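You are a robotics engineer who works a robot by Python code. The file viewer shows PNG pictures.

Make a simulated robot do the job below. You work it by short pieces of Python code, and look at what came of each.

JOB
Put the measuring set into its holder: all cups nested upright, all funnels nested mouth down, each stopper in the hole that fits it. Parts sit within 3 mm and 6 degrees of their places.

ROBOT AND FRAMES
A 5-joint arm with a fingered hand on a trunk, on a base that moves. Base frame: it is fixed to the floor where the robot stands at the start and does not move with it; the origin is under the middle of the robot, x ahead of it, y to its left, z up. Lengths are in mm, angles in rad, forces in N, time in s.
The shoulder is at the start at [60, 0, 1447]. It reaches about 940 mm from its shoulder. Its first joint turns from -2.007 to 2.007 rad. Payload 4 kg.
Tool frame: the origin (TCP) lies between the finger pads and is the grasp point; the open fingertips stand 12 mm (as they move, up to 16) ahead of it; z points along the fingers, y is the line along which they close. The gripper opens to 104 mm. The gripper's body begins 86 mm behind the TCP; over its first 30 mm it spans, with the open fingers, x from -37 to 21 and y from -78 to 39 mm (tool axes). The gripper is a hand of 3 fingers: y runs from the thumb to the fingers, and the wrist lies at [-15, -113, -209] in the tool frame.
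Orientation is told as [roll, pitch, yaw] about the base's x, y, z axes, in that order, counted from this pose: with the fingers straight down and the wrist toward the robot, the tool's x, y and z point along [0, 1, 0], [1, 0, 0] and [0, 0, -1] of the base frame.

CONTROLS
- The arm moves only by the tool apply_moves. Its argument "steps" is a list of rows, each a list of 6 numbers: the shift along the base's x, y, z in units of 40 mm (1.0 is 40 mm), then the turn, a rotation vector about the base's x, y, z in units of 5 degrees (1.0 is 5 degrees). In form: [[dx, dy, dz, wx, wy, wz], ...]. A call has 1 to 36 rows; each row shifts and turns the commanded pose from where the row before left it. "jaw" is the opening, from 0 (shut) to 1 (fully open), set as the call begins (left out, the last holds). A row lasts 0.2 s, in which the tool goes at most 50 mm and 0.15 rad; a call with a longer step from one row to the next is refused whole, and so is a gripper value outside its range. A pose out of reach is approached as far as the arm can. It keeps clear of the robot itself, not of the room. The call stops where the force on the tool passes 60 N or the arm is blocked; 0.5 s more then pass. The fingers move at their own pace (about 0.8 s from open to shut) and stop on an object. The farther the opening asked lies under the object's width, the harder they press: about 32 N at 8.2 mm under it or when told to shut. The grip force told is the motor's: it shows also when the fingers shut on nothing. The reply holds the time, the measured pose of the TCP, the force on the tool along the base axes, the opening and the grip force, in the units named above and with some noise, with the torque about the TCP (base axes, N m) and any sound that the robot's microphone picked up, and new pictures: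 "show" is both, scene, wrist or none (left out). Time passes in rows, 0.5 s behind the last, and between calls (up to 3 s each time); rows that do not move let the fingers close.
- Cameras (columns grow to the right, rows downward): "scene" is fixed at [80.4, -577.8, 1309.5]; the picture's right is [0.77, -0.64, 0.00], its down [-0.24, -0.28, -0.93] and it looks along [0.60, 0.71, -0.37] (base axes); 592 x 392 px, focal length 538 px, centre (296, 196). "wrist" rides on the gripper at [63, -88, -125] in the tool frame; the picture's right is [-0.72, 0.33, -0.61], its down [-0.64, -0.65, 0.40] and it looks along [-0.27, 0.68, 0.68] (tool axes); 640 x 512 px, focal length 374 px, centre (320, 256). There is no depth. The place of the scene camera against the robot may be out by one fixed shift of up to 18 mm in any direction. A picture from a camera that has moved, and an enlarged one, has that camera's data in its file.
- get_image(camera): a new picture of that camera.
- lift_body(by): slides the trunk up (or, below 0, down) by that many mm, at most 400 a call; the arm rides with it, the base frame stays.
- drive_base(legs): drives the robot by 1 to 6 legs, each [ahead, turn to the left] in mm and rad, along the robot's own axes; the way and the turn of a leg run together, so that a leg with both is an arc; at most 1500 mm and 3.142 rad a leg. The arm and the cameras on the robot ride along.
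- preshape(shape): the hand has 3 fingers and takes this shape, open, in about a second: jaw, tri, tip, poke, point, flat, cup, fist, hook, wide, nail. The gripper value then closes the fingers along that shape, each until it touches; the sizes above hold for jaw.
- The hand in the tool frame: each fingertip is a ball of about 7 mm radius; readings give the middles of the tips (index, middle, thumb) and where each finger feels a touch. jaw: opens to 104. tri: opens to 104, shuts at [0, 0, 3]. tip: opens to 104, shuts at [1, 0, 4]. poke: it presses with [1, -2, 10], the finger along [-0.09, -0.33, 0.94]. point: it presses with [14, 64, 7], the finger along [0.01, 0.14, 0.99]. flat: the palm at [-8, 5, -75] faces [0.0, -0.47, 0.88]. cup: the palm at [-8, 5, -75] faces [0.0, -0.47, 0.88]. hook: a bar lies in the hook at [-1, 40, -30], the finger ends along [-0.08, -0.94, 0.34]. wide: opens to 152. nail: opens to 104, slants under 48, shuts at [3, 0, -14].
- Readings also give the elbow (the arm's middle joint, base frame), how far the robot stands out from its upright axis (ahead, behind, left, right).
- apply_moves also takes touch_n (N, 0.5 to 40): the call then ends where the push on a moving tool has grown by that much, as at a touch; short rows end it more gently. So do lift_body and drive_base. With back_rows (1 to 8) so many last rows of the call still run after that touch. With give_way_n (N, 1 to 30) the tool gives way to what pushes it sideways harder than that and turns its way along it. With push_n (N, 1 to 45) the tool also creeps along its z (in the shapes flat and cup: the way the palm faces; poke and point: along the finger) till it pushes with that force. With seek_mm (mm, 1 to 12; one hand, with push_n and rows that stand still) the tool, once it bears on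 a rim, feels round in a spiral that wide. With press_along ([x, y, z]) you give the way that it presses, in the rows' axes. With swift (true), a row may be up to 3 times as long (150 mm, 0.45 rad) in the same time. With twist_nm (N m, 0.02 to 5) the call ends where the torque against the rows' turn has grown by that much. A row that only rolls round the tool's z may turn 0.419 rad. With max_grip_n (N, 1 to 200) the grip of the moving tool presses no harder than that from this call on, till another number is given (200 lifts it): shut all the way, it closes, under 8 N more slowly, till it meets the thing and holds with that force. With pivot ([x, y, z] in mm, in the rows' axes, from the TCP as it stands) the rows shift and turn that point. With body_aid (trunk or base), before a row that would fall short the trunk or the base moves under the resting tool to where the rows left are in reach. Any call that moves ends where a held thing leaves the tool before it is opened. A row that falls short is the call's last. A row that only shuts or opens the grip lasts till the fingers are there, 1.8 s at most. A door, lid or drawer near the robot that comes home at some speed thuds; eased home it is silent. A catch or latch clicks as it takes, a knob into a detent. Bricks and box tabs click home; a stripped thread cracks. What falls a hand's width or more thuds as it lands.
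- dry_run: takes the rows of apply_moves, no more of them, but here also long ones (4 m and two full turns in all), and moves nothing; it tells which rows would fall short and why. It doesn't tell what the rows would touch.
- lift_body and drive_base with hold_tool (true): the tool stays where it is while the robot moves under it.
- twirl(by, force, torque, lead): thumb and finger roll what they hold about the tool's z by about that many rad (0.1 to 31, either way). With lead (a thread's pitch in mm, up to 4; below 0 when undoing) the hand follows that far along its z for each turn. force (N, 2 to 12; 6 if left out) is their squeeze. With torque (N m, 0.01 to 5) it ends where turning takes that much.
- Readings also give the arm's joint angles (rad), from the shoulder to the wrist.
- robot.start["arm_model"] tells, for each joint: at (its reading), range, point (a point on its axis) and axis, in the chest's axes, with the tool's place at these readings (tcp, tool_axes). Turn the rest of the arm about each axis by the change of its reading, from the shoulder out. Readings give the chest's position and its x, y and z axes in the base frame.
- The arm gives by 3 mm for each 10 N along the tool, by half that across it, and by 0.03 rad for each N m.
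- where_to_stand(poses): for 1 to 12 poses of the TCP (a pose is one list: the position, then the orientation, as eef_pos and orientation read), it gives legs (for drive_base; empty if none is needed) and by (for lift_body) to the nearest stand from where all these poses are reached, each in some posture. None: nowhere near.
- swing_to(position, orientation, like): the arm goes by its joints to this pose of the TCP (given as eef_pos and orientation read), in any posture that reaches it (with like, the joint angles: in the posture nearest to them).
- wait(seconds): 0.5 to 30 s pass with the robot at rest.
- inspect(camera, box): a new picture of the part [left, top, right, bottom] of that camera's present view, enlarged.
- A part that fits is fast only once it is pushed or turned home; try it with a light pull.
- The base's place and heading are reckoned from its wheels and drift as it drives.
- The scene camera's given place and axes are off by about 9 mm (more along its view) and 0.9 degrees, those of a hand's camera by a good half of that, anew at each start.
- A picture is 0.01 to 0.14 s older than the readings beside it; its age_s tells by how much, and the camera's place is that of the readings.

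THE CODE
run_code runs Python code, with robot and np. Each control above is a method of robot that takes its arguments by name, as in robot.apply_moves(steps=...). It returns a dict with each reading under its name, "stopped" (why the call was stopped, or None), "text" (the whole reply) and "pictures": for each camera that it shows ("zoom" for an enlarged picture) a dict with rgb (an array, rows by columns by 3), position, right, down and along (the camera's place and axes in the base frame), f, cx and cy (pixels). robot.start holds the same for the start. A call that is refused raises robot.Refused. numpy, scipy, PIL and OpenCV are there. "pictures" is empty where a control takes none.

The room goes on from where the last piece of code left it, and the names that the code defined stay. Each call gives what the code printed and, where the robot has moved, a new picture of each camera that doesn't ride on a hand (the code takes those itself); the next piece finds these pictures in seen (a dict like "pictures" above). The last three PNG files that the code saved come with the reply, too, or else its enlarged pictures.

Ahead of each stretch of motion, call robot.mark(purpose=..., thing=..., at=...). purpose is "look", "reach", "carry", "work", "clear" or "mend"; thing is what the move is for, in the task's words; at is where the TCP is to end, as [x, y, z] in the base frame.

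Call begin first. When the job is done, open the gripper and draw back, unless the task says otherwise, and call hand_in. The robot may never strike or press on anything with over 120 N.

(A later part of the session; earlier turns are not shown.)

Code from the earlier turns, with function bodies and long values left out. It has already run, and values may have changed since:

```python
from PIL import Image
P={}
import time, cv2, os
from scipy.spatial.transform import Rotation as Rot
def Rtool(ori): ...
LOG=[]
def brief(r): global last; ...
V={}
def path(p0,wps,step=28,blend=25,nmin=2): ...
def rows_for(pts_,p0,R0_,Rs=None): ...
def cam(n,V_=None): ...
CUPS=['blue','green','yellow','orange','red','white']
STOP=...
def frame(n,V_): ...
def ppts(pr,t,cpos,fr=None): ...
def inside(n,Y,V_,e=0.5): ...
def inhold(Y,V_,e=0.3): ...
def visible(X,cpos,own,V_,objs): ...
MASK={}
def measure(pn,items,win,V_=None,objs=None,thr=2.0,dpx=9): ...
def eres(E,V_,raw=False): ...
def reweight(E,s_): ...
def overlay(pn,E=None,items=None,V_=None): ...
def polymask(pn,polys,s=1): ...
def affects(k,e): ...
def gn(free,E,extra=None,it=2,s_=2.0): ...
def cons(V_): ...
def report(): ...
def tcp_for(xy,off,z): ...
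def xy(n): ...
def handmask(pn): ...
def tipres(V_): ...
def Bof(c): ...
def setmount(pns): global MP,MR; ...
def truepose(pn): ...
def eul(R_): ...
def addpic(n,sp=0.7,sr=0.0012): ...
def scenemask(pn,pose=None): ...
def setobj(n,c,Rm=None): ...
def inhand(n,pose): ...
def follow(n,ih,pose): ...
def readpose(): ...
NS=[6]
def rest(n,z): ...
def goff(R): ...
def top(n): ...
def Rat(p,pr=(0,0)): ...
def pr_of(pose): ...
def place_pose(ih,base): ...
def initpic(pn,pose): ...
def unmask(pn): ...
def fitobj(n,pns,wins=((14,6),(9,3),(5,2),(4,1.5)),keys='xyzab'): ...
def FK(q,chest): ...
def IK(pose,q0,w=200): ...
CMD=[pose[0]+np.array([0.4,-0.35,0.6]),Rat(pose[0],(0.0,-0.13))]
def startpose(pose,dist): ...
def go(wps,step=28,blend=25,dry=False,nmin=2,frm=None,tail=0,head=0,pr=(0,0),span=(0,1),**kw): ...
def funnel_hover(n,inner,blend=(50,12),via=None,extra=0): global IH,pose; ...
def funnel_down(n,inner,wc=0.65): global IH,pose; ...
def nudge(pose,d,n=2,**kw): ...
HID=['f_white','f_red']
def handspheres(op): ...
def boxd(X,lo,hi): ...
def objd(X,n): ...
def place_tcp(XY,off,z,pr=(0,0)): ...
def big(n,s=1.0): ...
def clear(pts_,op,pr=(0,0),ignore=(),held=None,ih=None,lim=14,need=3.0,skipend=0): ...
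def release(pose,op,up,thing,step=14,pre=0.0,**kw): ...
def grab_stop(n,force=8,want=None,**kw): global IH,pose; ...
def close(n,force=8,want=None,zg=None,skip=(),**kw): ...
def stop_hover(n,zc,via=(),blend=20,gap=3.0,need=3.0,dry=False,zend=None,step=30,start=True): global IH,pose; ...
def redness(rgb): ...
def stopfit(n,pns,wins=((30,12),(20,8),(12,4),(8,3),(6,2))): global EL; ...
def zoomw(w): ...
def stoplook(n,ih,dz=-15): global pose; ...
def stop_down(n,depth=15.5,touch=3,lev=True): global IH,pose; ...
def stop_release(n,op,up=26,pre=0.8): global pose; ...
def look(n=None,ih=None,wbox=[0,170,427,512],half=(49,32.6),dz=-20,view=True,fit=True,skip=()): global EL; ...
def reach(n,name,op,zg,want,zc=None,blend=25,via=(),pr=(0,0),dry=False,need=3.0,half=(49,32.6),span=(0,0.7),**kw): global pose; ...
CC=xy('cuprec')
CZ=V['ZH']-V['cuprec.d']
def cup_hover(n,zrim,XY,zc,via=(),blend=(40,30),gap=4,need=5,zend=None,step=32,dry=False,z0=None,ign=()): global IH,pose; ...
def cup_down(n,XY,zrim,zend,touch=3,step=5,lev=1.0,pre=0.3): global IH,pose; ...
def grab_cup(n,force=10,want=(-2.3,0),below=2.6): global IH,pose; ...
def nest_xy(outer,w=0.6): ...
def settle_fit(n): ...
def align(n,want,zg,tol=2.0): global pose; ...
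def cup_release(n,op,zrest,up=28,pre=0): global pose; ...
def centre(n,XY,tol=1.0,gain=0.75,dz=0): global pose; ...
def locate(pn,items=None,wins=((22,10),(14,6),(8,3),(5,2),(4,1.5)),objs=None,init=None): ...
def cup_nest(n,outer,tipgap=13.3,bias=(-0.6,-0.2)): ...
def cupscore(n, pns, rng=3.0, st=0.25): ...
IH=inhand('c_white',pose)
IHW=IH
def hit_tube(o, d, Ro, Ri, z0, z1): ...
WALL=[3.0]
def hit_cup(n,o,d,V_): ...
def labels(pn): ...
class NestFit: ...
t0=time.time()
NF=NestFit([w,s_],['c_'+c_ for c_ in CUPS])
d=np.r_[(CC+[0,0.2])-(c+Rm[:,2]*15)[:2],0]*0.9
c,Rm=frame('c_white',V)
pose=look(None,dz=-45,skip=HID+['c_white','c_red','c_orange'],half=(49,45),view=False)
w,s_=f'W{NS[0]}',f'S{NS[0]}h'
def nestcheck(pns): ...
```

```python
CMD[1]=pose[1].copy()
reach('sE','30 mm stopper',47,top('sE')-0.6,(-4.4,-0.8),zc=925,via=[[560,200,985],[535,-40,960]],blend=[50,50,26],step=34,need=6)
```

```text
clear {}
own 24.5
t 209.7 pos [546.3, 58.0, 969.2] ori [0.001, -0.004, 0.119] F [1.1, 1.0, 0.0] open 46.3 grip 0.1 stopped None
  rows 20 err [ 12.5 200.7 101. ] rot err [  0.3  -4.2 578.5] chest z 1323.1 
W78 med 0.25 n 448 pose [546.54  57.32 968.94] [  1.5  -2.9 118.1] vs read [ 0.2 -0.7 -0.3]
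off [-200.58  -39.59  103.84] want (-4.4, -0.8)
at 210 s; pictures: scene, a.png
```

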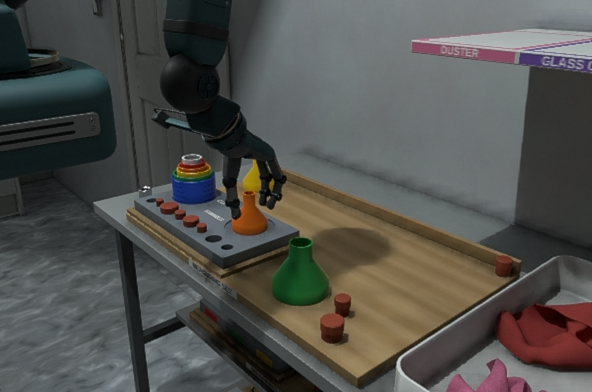

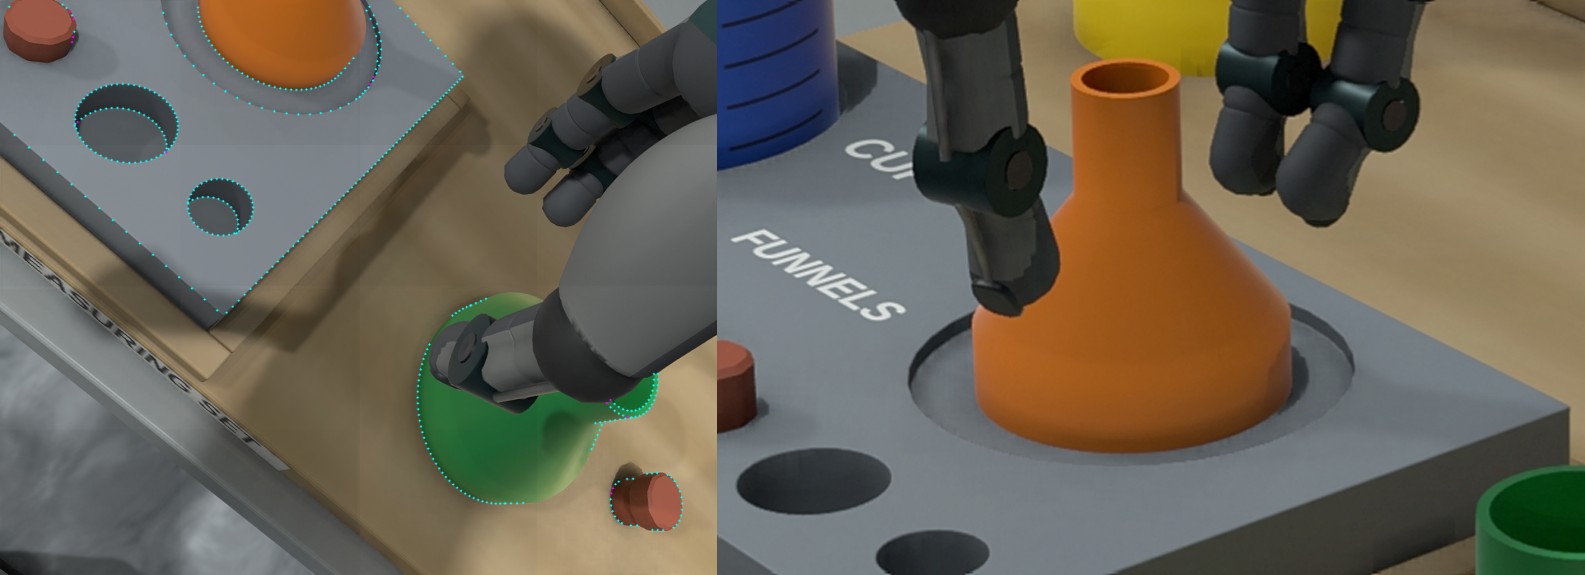

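```python
print(last['text'])
print(np.array(LOG[-1]['rows']).round(2)[8:15])
```

```text
t: 209.7
eef_pos: [546.3, 58.0, 969.2]
orientation: [0.001, -0.004, 0.119]
contact_force: [1.1, 1.0, 0.0]
ft_torque: [-0.01, 0.03, -0.04]
opening: 46.3
finger_force: 0.1
shape: jaw
fingertips: [[5.9, 30.5, 4.8], [-11.4, 30.3, 4.3], [0.3, -32.3, 2.5]]
joint angles: [-0.12, 0.803, 0.0, 2.562, 0.0, -0.873, 0.003]
elbow: [475.8, 32.5, 1532.6]
out of reach, approached as far as the arm can: row 12 (row 12: joint 3 at its end (1 is at the shoulder); short by 33.0 mm and 0.087 rad)
joints allow a turn about the tool's z of: [0.0, 0.0]
trunk travel left (down, up): [-837.0, 153.0]
robot x, y, heading: [148.6, -0.4, -0.002]
stands out: [464.0, 286.0, 326.0, 326.0]
chest position: [148.7, 2.0, 1323.1]
chest axes: [[1.0, 0.0006, 0.0], [-0.0006, 1.0, -0.0002], [0.0, 0.0002, 1.0]]
[[-0.09 -0.82 -0.09  0.01 -0.02 -0.93]
 [-0.09 -0.82 -0.09  0.01 -0.02 -1.  ]
 [-0.09 -0.82 -0.09  0.01 -0.02 -1.06]
 [-0.09 -0.82 -0.09  0.   -0.01 -1.11]
 [-0.08 -0.82 -0.1   0.   -0.01 -1.14]
 [-0.06 -0.82 -0.15  0.   -0.   -1.14]
 [-0.03 -0.8  -0.21  0.    0.   -1.09]]
at 210 s; pictures: none, as the robot has not moved
```

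```python
CMD[:]=[pose[0].copy(),pose[1].copy()]
_apply=robot.apply_moves
def go(wps,step=28,blend=25,dry=False,nmin=2,frm=None,tail=0,head=0,pr=(0,0),span=(0,1),**kw):
    frm=frm or readpose();wps=[np.array(w,float) for w in wps]
    p0,pr0=startpose(frm,np.linalg.norm(wps[-1]-frm[0]))
    if pr is None: pr=pr0
    pts_=path(p0,wps,step,blend,nmin);L=np.cumsum(np.linalg.norm(np.diff(np.vstack([p0,pts_]),axis=0),axis=1));L/=L[-1]
    w=np.clip((L-span[0])/(span[1]-span[0]),0,1);w=w*w*(3-2*w)
    Rs=[Rat(q_,pr0+(np.array(pr)-pr0)*w_) for q_,w_ in zip(pts_,w)]
    rows=[[0]*6]*head+rows_for(pts_,p0,Rat(p0,pr0),Rs)+[[0]*6]*tail
    tx=robot.dry_run(steps=rows)['text']
    if dry: print(tx[:300]);return pts_
    if 'every row is in reach' not in tx: raise RuntimeError(tx)
    r=brief(robot.apply_moves(steps=rows,**kw));LOG[-1].update(rows=rows,target=wps[-1])
    if r['stopped'] or 'out of reach' in r['text']: CMD[:]=readpose();print(r['text'][:200])
    else:
        c=CMD[0]+(wps[-1]-p0);c=c+0.2*(wps[-1]-c);prc=pr_of(CMD)+np.array(pr)-pr0;prc=prc+0.2*(np.array(pr)-prc);prc=prc+0.35*(pr_of(readpose())-prc);CMD[:]=[c,Rat(c,prc)]
    print('  rows',len(rows),'err',(np.array(r['eef_pos'])-wps[-1]).round(1),'rot err',(Rot.from_matrix(Rtool(r['orientation'])@Rs[-1].T).as_rotvec()*1e3).round(1),'chest z',r['chest position'][2],r.get('sound',''))
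    return r
reach('sE','30 mm stopper',47,top('sE')-0.6,(-4.4,-0.8),zc=915,via=[[565,-45,956]],blend=[45,22],step=28,need=6)
```

```text
clear {}
own 21.8
t 212.5 pos [533.8, -142.5, 870.5] ori [-0.002, 0.006, -0.457] F [0.5, 0.7, 1.0] open 46.3 grip 0.1 stopped None
  rows 12 err [-0.   0.2  2.3] rot err [0.9 6.3 2.5] chest z 1323.1 
W79 med 0.46 n 117 pose [ 534.55 -142.28  869.93] [   0.2    6.1 -458. ] vs read [ 0.7  0.2 -0.6]
off [-5.14 -1.24  5.25] want (-4.4, -0.8)
at 213 s; pictures: scene, a.png
```

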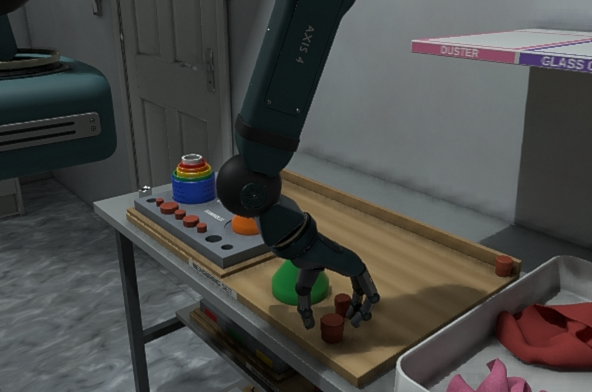

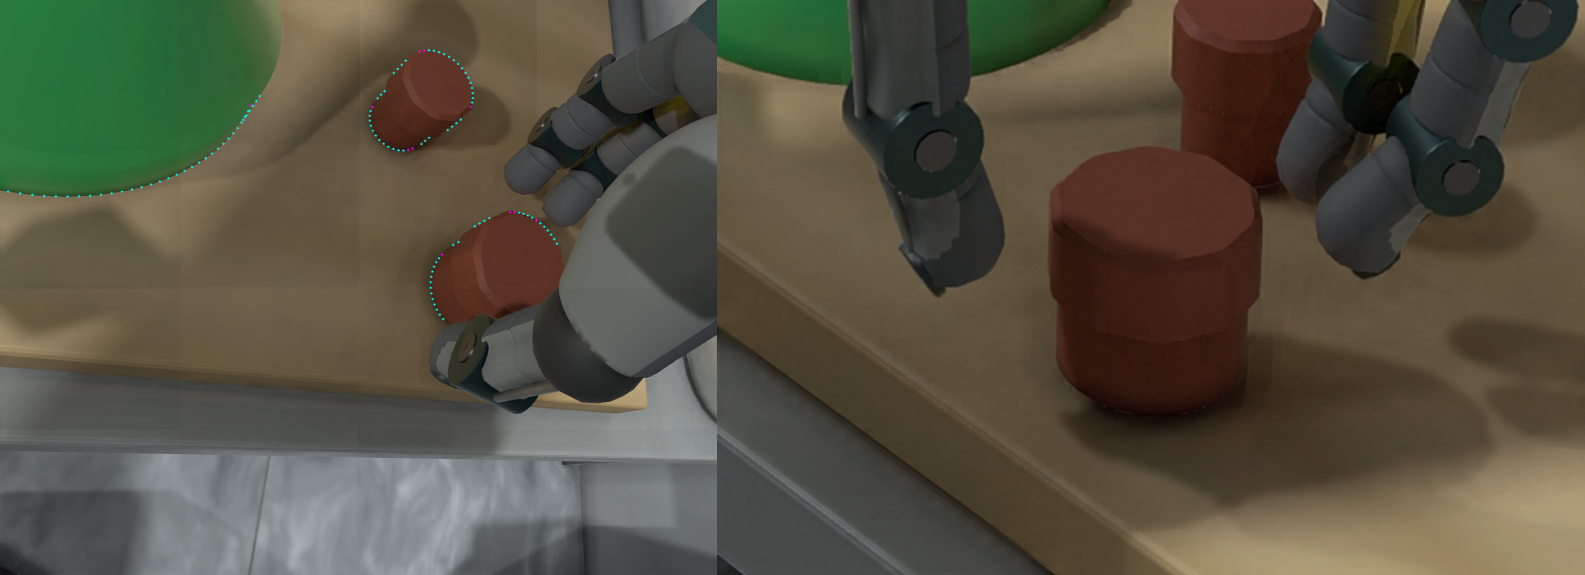

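```python
grab_stop('sE',want=(-4.6,-1.0),zg=top('sE')-0.9)
IH=(IH[0],(IH[1]+np.array([0,0,-1]))/2)
stop_hover('sE',925,via=[[568,-65,966],[566,15,966]],zend=925,blend=[25,30,35,18],step=30,need=5)
```

```text
t 213.8 pos [533.9, -142.6, 868.1] ori [-0.002, 0.006, -0.457] F [0.2, -0.1, 0.4] open 26.7 grip 8.1 stopped None
  rows 4 err [-0.2  0.1  0.2] rot err [-1.   2.4  1.8] chest z 1323.0 
[[6.6, 18.2, 3.6], [-10.9, 20.5, 3.7], [0.7, -21.9, 3.3]] touch [[2.8, 13.7, 4.7], [-10.1, 15.9, 3.6], [-0.7, -16.3, 2.9]]
W80 med 0.28 n 84 pose [ 534.5  -142.25  868.75] [  -0.5    6.2 -457.8] vs read [0.6 0.3 0.7]
sE base [ 531.55 -146.16  839.74] tilt deg xy [-1.46 -1.23] med 0.7 n [54, 66] sd [0.25 0.24 0.14 0.02 0.01]
in hand [-4.794 -0.737 29.02 ] [-0.031 -0.02  -0.999]
clear {'f_green': (10.4, 25, [566.0, -48.0, 965.0])}
clear {'f_green': (10.1, 31, [565.0, 11.0, 964.0]), 'sC': (14.0, 25, [541.0, 176.0, 909.0]), 'holder': (11.3, 25, [541.0, 176.0, 909.0])}
t 217.6 pos [541.7, 176.9, 901.2] ori [-0.017, 0.003, 0.47] F [-0.5, 0.3, 0.1] open 26.3 grip 7.9 stopped None
  rows 17 err [1.2 0.8 0.4] rot err [ 1.8 -6.8  1.9] chest z 1323.1 
[[4.1, 14.4, 4.0], [-8.9, 15.4, 4.0], [0.1, -17.9, 2.8]] [[6.6, 18.2, 3.6], [-10.9, 20.5, 3.7], [0.9, -21.1, 2.8]]
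W81 med 0.26 n 212 pose [541.71 176.48 900.78] [-16.9   4.3 469.4] vs read [ 0.  -0.4 -0.4]
sE base [542.93 171.71 871.99] tilt deg xy [-0.1  -0.92] med 0.52 n [53, 46] sd [0.39 0.29 0.24 0.01 0.02]
in hand [-4.313 -0.937 28.876] [-0.03  -0.013 -0.999]
hole h7 [542.    170.927] err [0.93 0.79] gap 3.11
at 218 s; pictures: scene, b.png, a.png
```

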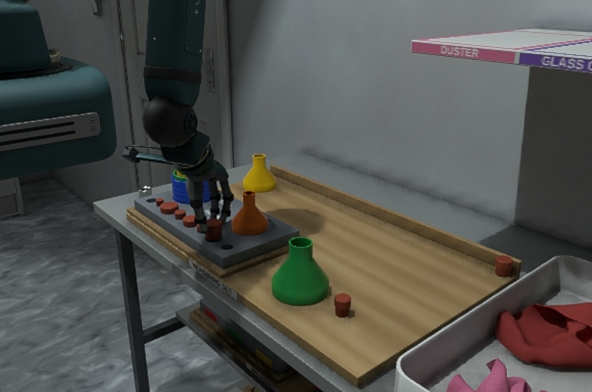

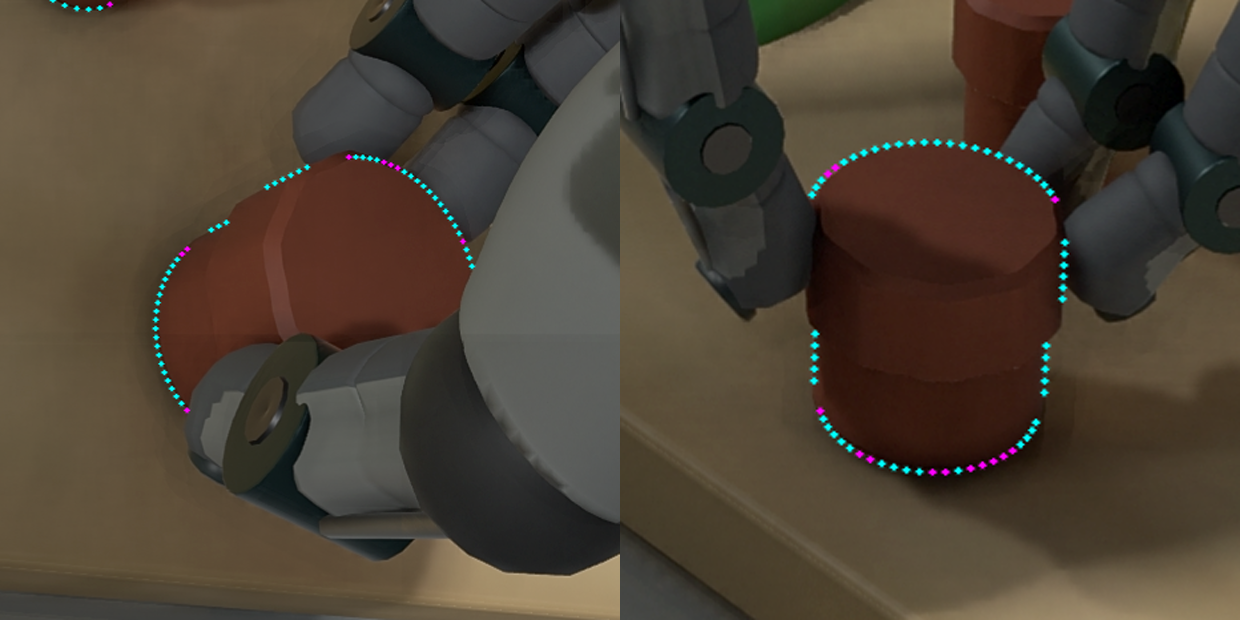

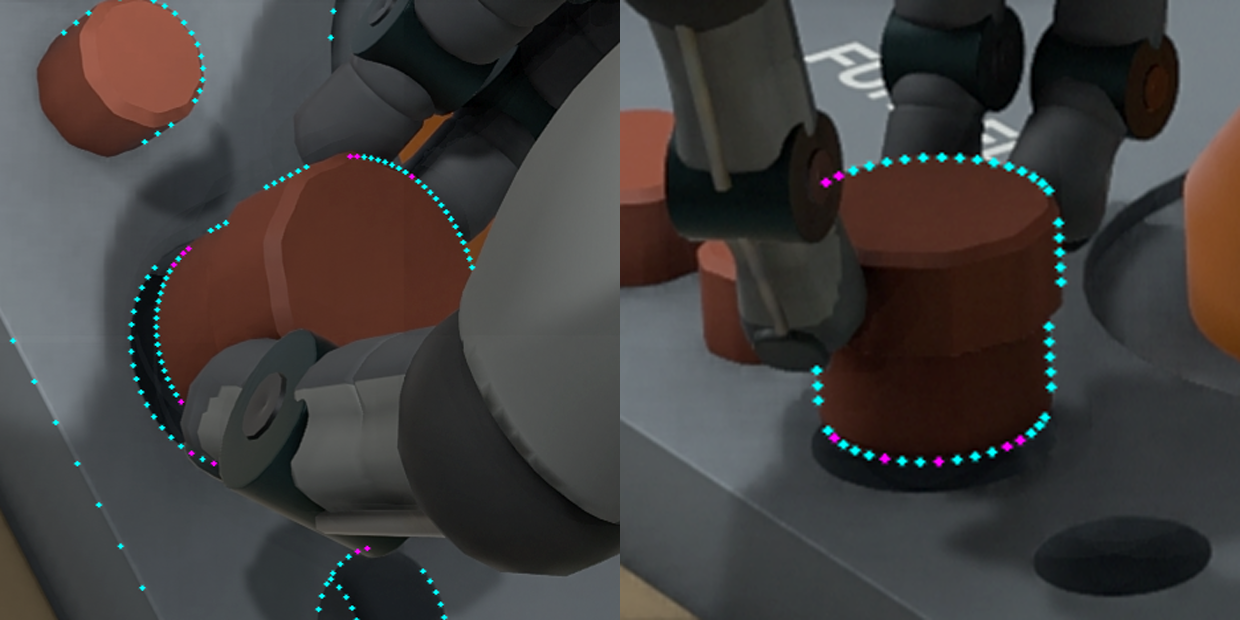

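```python
clear([pose[0]+[-0.9,-0.8,-18]],42,ignore=['holder','sE'],need=2)
stop_down('sE',depth=14.5,touch=3,lev=False)
```

```text
clear {'f_orange': (7.9, 8, [541.0, 176.0, 883.0]), 'sC': (10.4, 0, [541.0, 176.0, 883.0])}
t 219.0 pos [540.5, 176.2, 897.2] ori [-0.017, 0.003, 0.47] F [-0.5, -0.9, 0.3] open 25.6 grip 8.5 stopped stopped in row 5: the force on the tool changed by as much as was asked; the commanded pose now lies on the row's line, as far along as the tool got
t: 219.0
eef_pos: [540.5, 176.2, 897.2]
orientation: [-0.017, 0.003, 0.47]
contact_force: [-0.5, -0.9, 0.3]
ft_torque: [-0.04, 0.0, -0.02]
opening: 25.6
finger_force: 8.5
shape: jaw
fingertips: [[6.6,
  rows 8 err [-0.3  0.5 14. ] rot err [ 0.8 -3.2  2.1] chest z 1323.1 
[[3.9, 13.7, 4.0], [-9.5, 15.7, 3.9], [-1.5, -16.8, 2.6]]
W82 med 0.25 n 193 pose [541.43 176.47 896.18] [-16.3   4.1 469.2] vs read [ 0.9  0.3 -1. ]
sE base [542.37 171.36 867.37] tilt deg xy [ 1.17 -0.82] med 0.92 sd [0.34 0.11 0.2  0.01 0.02]
in hand (array([-4.51 , -1.361, 28.886]), array([-0.038,  0.008, -0.999]))
hole h7 err [0.37 0.43] gap -1.5
at 219 s; pictures: scene, a.png
```

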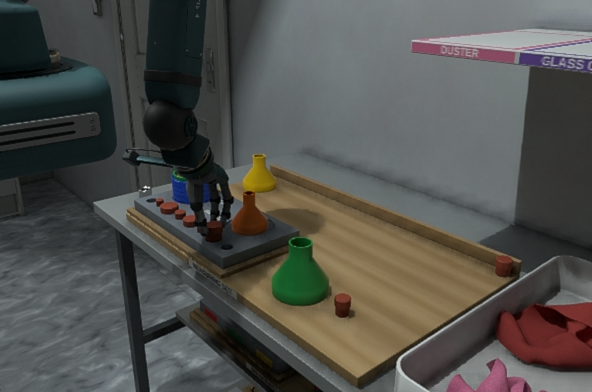

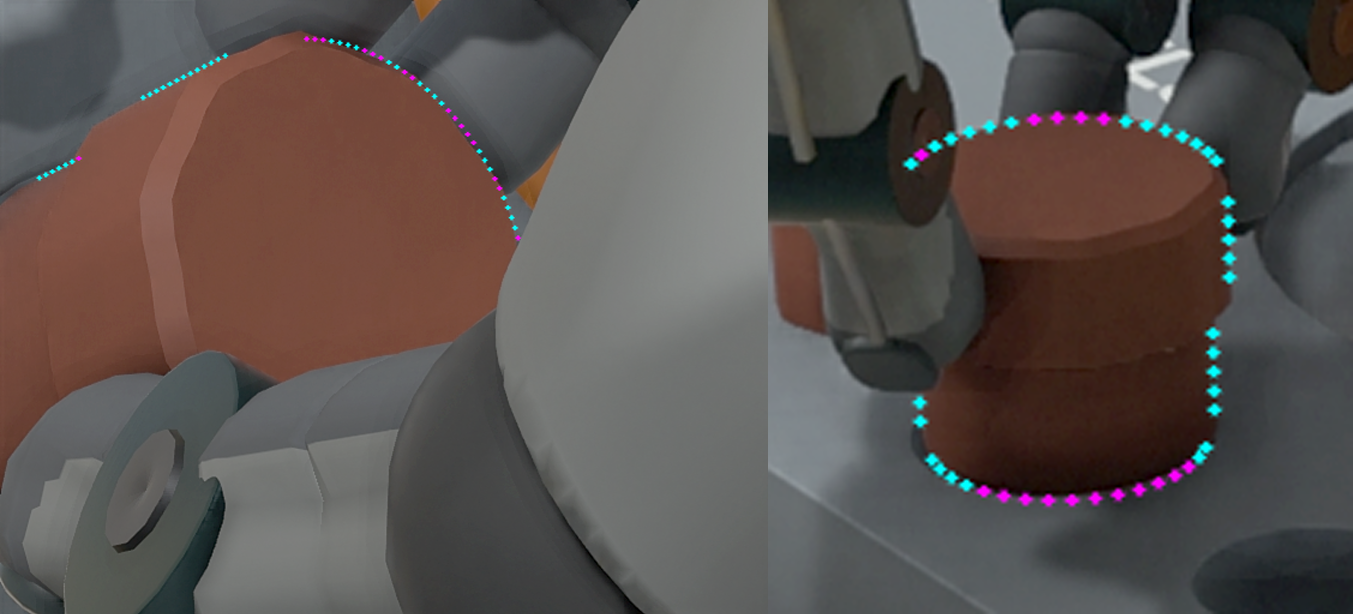

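```python
CMD[0]=pose[0].copy();t=pose[0]+[-0.7,-0.4,-13.0]
r=go([[t[0],t[1],pose[0][2]+0.1],t],step=3,blend=0.3,frm=pose,pr=None,touch_n=4)
stoplook('sE',IH,dz=-10)
```

```text
t 220.8 pos [540.4, 174.2, 884.4] ori [-0.019, 0.003, 0.47] F [0.5, 1.9, 0.0] open 26.2 grip 8.1 stopped None
  rows 7 err [-0.3 -1.9  1.2] rot err [-1.8 -1.4  0.5] chest z 1323.0 
W83 med 0.27 n 166 pose [539.99 175.33 883.89] [-17.4   4.2 469. ] vs read [-0.4  1.1 -0.5]
sE base [541.36 170.07 855.5 ] tilt deg xy [1.44 0.5 ] med 0.68 sd [0.49 0.18 0.27 0.01 0.02]
in hand (array([-4.817, -1.034, 28.483]), array([-0.021,  0.022, -1.   ]))
hole h7 err [-0.64 -0.86] gap -13.37
at 221 s; pictures: scene, a.png
```

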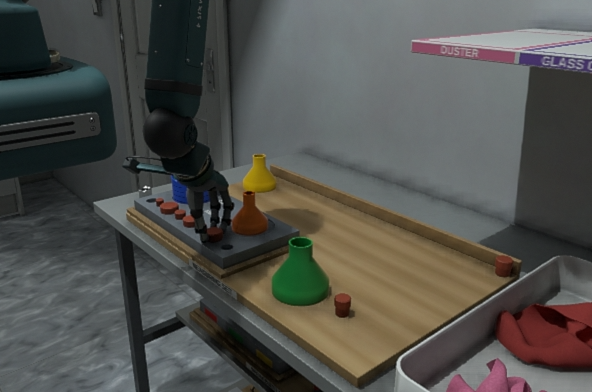

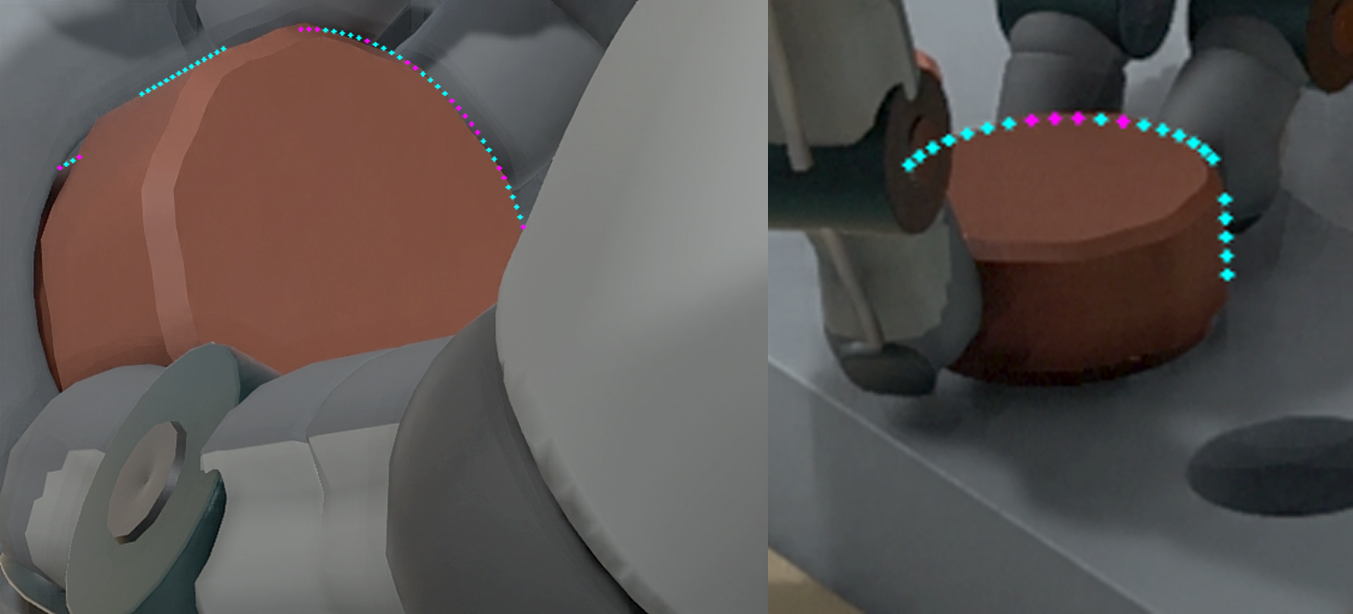

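```python
stop_release('sE',41);Image.open('a.png').save('b.png')
reach('sD','21 mm stopper',39,top('sD')-1.2,(-4.8,-0.8),zc=945,via=[[560,70,940],[580,-20,958]],blend=[40,30,30],step=30,need=6)
```

```text
t 222.6 pos [539.4, 174.6, 908.3] ori [-0.019, 0.003, 0.47] F [-0.4, 0.2, -0.4] open 40.7 grip 0.1 stopped None
W84 med 0.23 n 195 pose [539.85 174.5  907.98] [-18.6   3.4 468.3] vs read [ 0.5 -0.1 -0.3]
sE base [542.08 170.47 853.21] tilt deg xy [ 0.02 -0.17] med 0.5 n [35, 29] sd [0.42 0.38 0.26 0.02 0.02]
in hand [-3.591  0.349 54.846] [-0.021 -0.004 -1.   ]
hole h7 err [ 0.08 -0.46] depth 15.66 top 882.7
clear {}
own 42.9
t 226.1 pos [583.6, -112.2, 869.0] ori [-0.002, 0.01, -0.331] F [-0.1, -0.4, -0.2] open 39.2 grip 0.0 stopped None
  rows 15 err [-1.  -1.1  1.4] rot err [ 1.3 10.1 -2. ] chest z 1323.1 
W85 med 0.3 n 140 pose [ 583.17 -112.79  868.49] [  -2.     9.2 -330.8] vs read [-0.4 -0.6 -0.5]
off [-2.75  0.08  4.41] want (-4.8, -0.8)
at 226 s; pictures: scene, b.png, a.png
```

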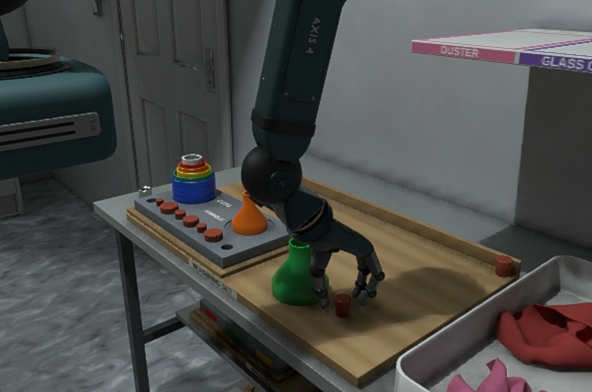

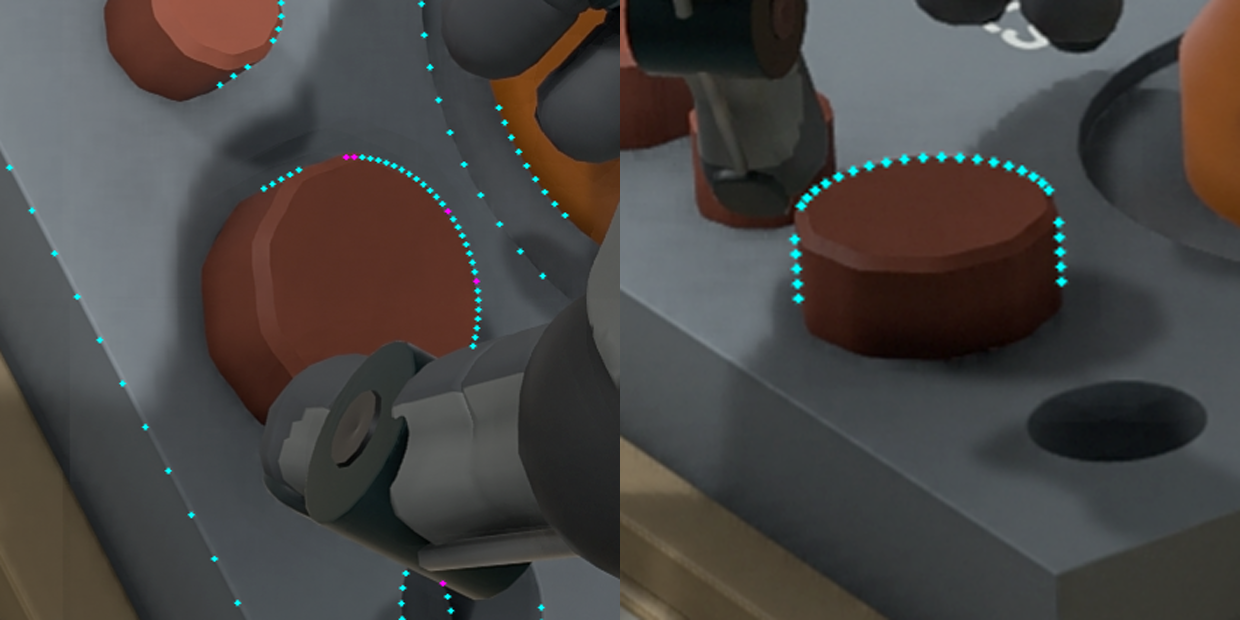

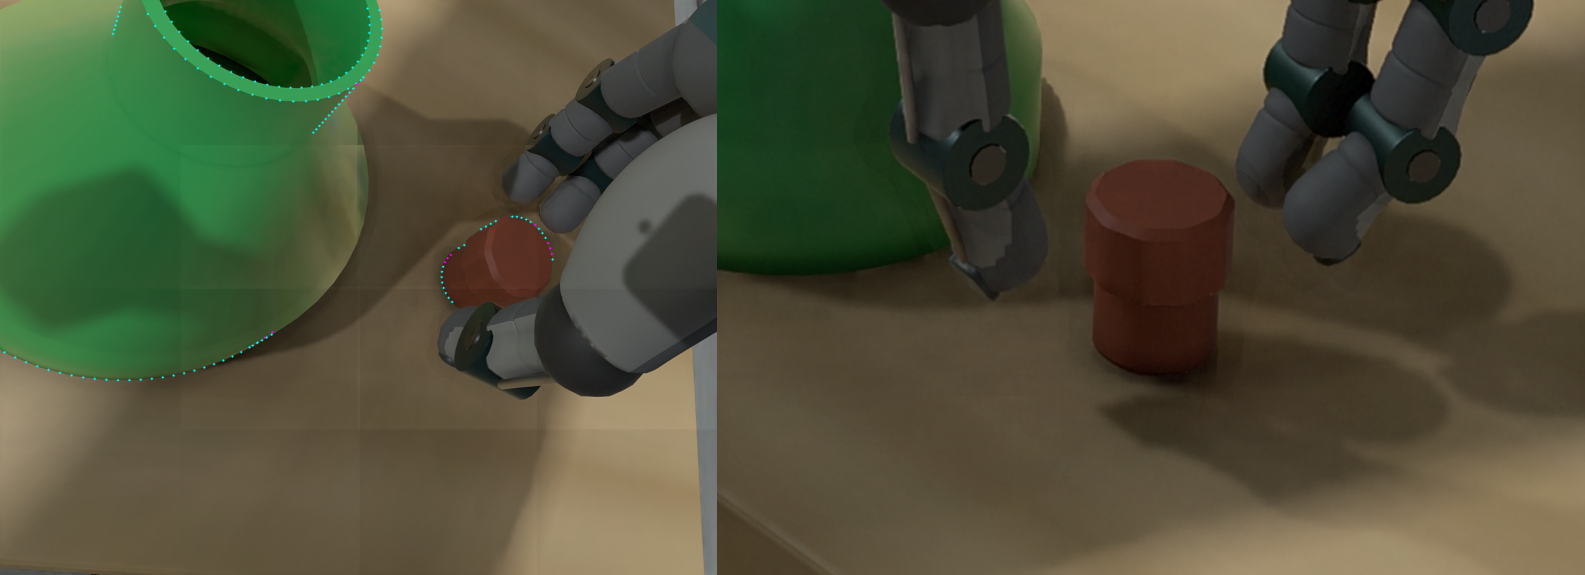

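```python
CMD[0]=CMD[0]+0.5*(pose[0]-CMD[0])
grab_stop('sD',want=(-4.8,-0.8),zg=top('sD')-0.7)
IH=(IH[0],(IH[1]+np.array([0,0,-1]))/2)
stop_hover('sD',945,via=[[580,-60,967],[568,20,967]],zend=928,blend=[30,25,30,18],step=30,need=5)
```

```text
t 227.3 pos [584.3, -110.2, 869.4] ori [0.0, 0.01, -0.329] F [-0.1, 0.1, 0.0] open 16.5 grip 4.8 stopped None
  rows 4 err [-0.4  0.9  1.3] rot err [ 3.   2.6 -3. ] chest z 1323.0 
[[5.9, 14.6, 4.4], [-11.3, 16.1, 4.0], [0.0, -19.5, 2.4]] touch [[2.9, 9.2, 3.8], [-9.7, 10.8, 3.6], [-1.3, -14.0, 3.4]]
W86 med 0.26 n 115 pose [ 585.24 -111.21  868.33] [   0.2    8.8 -328.8] vs read [ 0.9 -1.  -1.1]
sD base [ 581.79 -115.23  839.2 ] tilt deg xy [-0.4  -0.05] med 0.52 n [43, 48] sd [0.28 0.25 0.17 0.02 0.02]
in hand [-4.929 -1.709 29.136] [-0.003 -0.015 -1.   ]
clear {'f_green': (11.0, 24, [578.0, -51.0, 965.0])}
clear {'f_green': (11.4, 31, [569.0, 8.0, 965.0]), 'sE': (13.9, 25, [542.0, 133.0, 910.0]), 'holder': (11.5, 28, [542.0, 133.0, 910.0])}
t 230.5 pos [542.5, 133.7, 902.8] ori [0.004, 0.009, 0.335] F [-0.3, 0.2, -0.3] open 17.2 grip 8.1 stopped None
  rows 14 err [0.3 0.7 1.8] rot err [ 4.6  3.1 -1.4] chest z 1323.1 
[[4.2, 9.3, 3.9], [-9.5, 11.6, 2.8], [-0.6, -12.6, 3.0]] [[5.9, 14.6, 4.4], [-11.3, 16.1, 4.0], [0.1, -17.1, 2.7]]
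W87 med 0.25 n 240 pose [542.82 134.59 902.66] [  3.8   9.2 334. ] vs read [ 0.3  0.9 -0.1]
sD base [543.04 130.17 873.95] tilt deg xy [ 1.88 -1.23] med 0.5 n [44, 39] sd [0.36 0.26 0.22 0.01 0.02]
in hand [-4.359 -0.979 28.705] [-0.027  0.015 -1.   ]
hole h8 [542.049 127.66 ] err [0.99 2.51] gap 5.08
at 230 s; pictures: scene, b.png, a.png
```

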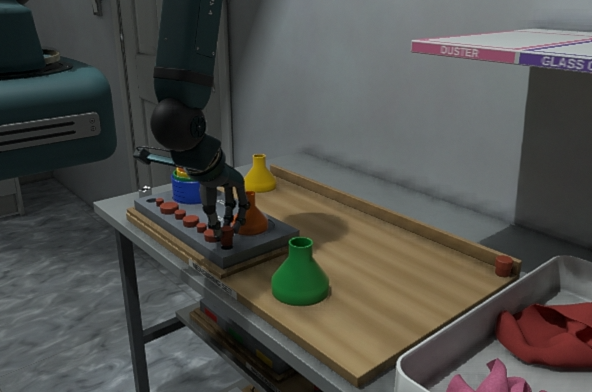

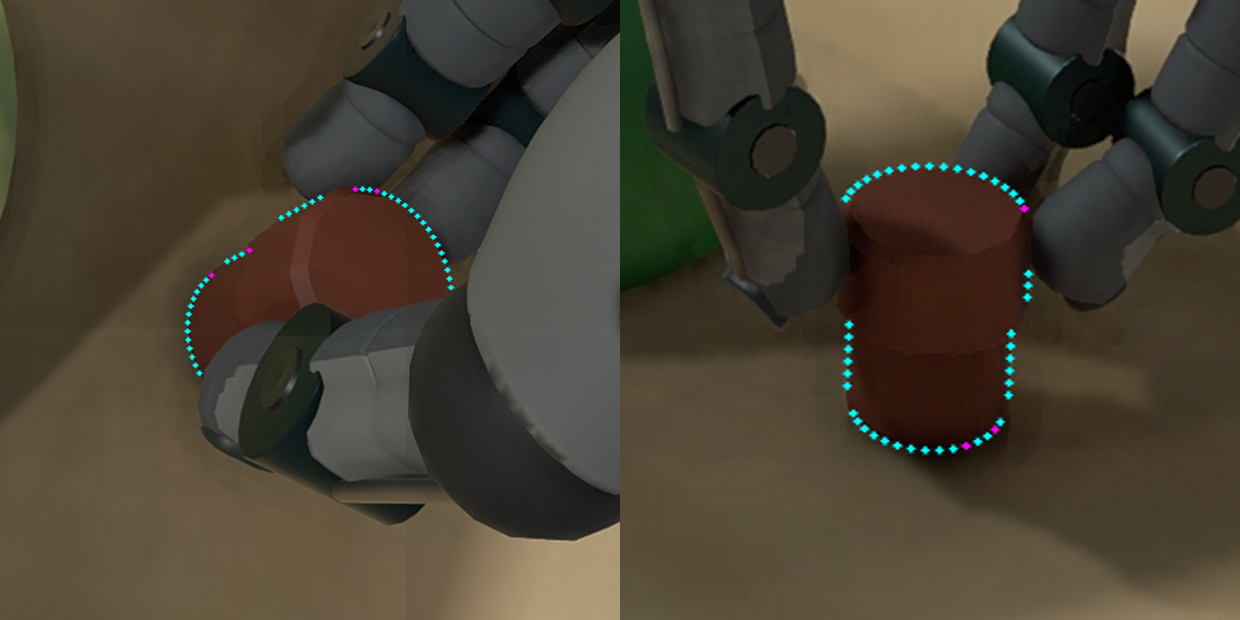

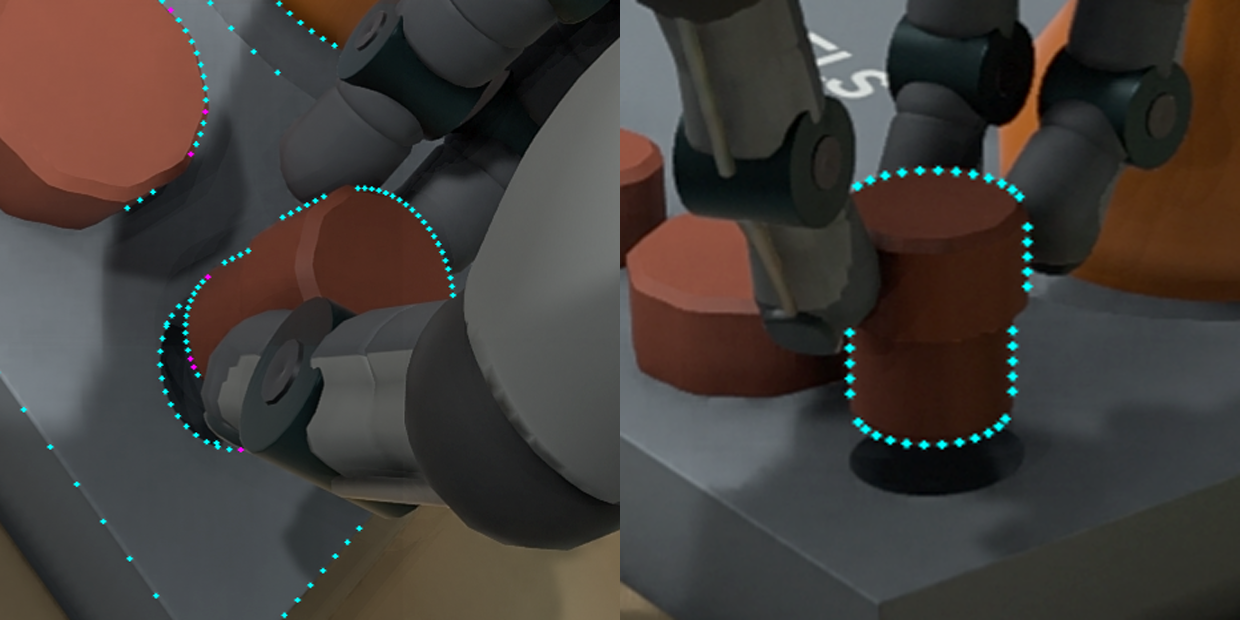

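```python
def stop_centre(n,gap=1.5):
    global pose,IH
    h=STOP[n][1];IH=inhand(n,pose);t,pr=place_pose(IH,[*xy(h),V['ZH']+gap]);CMD[0]=CMD[0]+0.3*(pose[0]-CMD[0])
    go([t],step=100,nmin=2,frm=pose,pr=pr)
    pose=look(n,IH,dz=-15,skip=HID,view=False);big(n);c,Rm=frame(n,V);e=c[:2]-xy(h);print('hole',h,'err',e.round(2),'gap',round(c[2]-V['ZH'],2));return e
e=stop_centre('sD');Image.open('a.png').save('b.png')
if np.linalg.norm(e)<1.6:
    clear([pose[0]+[0,0,-16]],34,pr_of(pose),ignore=['holder','sD'],need=1.5)
    stop_down('sD',depth=14.5,touch=3.5,lev=False)
```

```text
t 231.3 pos [538.9, 132.4, 897.6] ori [-0.027, -0.016, 0.376] F [-0.6, -0.2, -0.7] open 17.2 grip 8.0 stopped None
  rows 2 err [-1.8 -0.2 -1.4] rot err [ 0.7 -1.   1.3] chest z 1323.1 
W88 med 0.25 n 205 pose [539.93 132.59 899.07] [-27.1 -16.2 375.8] vs read [1.  0.2 1.5]
sD base [541.31 127.69 870.63] tilt deg xy [-0.42 -0.16] med 0.52 n [45, 40] sd [0.36 0.26 0.22 0.01 0.02]
in hand [-4.293 -0.972 28.555] [-0.027  0.008 -1.   ]
hole h8 err [-0.74  0.03] gap 1.75
clear {'sE': (5.0, 0, [540.0, 133.0, 883.0])}
t 233.5 pos [540.3, 132.6, 882.5] ori [-0.029, -0.013, 0.375] F [-0.7, 0.0, 1.1] open 17.2 grip 7.5 stopped stopped in row 7: the force on the tool changed by as much as was asked; the commanded pose now lies on the row's line, as far along as the tool got
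t: 233.5
eef_pos: [540.3, 132.6, 882.5]
orientation: [-0.029, -0.013, 0.375]
contact_force: [-0.7, 0.0, 1.1]
ft_torque: [0.0, 0.02, -0.01]
opening: 17.2
finger_force: 7.5
shape: jaw
fingertips: [[5.9,
  rows 7 err [-0.4  0.  -0.3] rot err [-2.   2.2 -0.5] chest z 1323.1 
[[4.4, 9.4, 3.4], [-10.2, 10.4, 4.1], [0.1, -12.7, 3.6]]
W89 med 0.26 n 150 pose [540.85 132.11 882.5 ] [-27.8 -13.3 374. ] vs read [ 0.5 -0.5 -0. ]
sD base [541.69 127.07 853.78] tilt deg xy [2.06 0.3 ] med 0.79 sd [0.67 0.27 0.29 0.01 0.03]
in hand (array([-4.194, -1.44 , 28.83 ]), array([-0.036,  0.049, -0.998]))
hole h8 err [-0.36 -0.59] gap -15.09
at 234 s; pictures: scene, b.png, a.png
```

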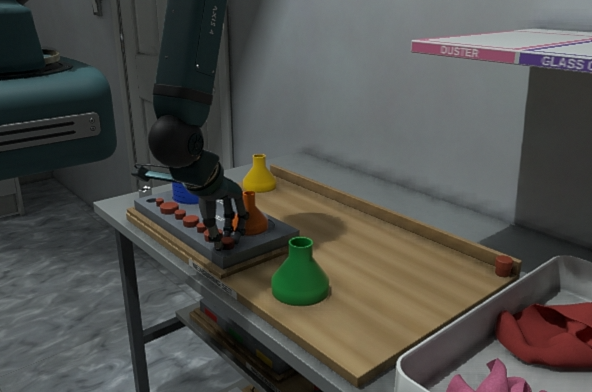

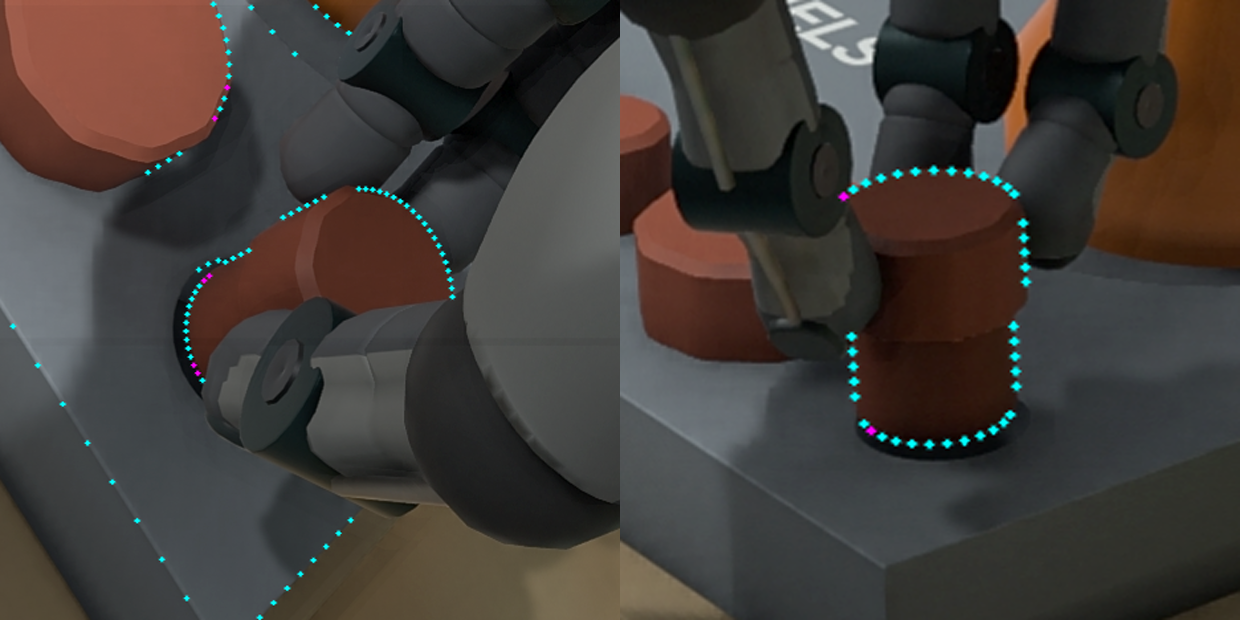

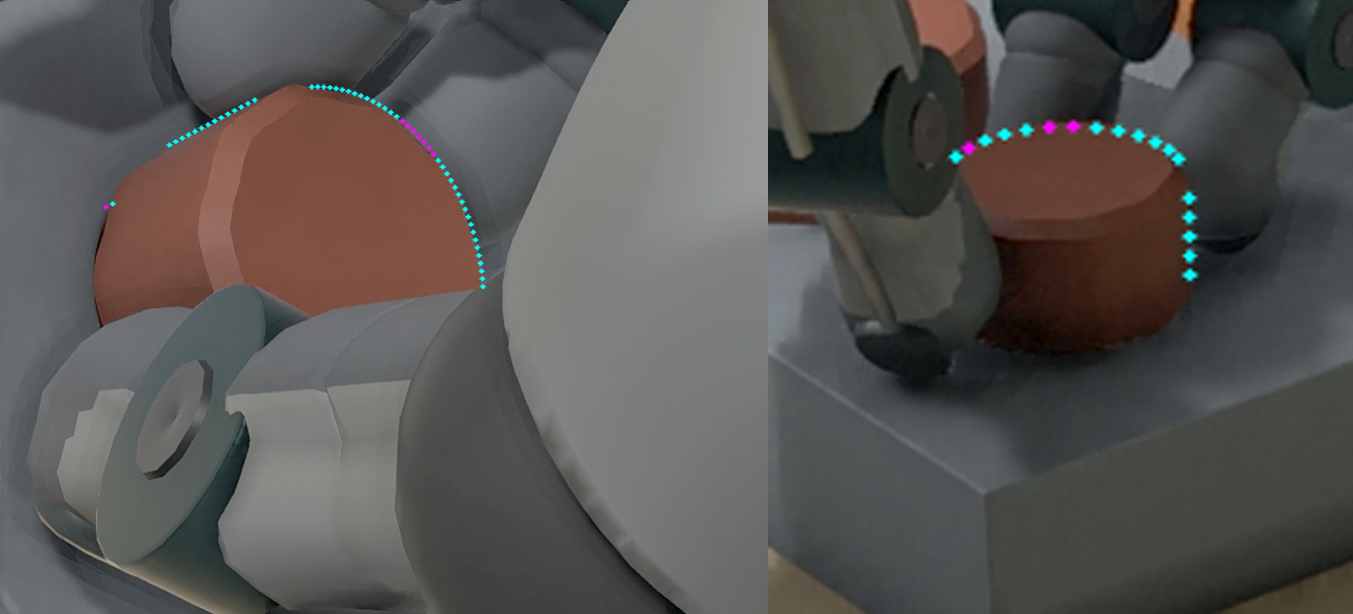

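```python
stop_release('sD',35);Image.open('a.png').save('b.png')
reach('f_yellow','yellow funnel',48,top('f_yellow')-6,(-4.6,-0.6),zc=952,via=[[552,140,962],[680,240,966]],blend=[26,40,28],step=32,need=6,half=(49,45))
```

```text
t 235.6 pos [538.2, 132.5, 906.7] ori [-0.026, -0.014, 0.375] F [-0.9, -0.1, -0.1] open 35.6 grip 0.0 stopped None
W90 med 0.25 n 222 pose [539.41 132.28 906.83] [-26.3 -14.5 375.1] vs read [ 1.2 -0.2  0.1]
sD base [542.45 127.32 853.35] tilt deg xy [ 0.03 -0.16] med 0.48 n [28, 24] sd [0.46 0.42 0.24 0.02 0.02]
in hand [-4.326  0.24  53.619] [-0.029  0.014 -0.999]
hole h8 err [ 0.4  -0.34] depth 15.52 top 882.84
clear {'f_orange': (13.4, 7, [581.0, 163.0, 963.0])}
own 12.3
t 239.5 pos [808.8, 398.1, 910.2] ori [-0.002, -0.003, 0.565] F [-0.8, -0.2, 0.7] open 45.6 grip 0.0 stopped None
  rows 17 err [-1.6 -0.3 -1.3] rot err [-0.1 -3.6  2.5] chest z 1323.1 
W91 med 0.38 n 118 pose [809.26 398.74 910.21] [  0.   -2.7 565.3] vs read [0.5 0.6 0. ]
off [-5.5   0.13  2.25] want (-4.6, -0.6)
at 239 s; pictures: scene, b.png, a.png
```

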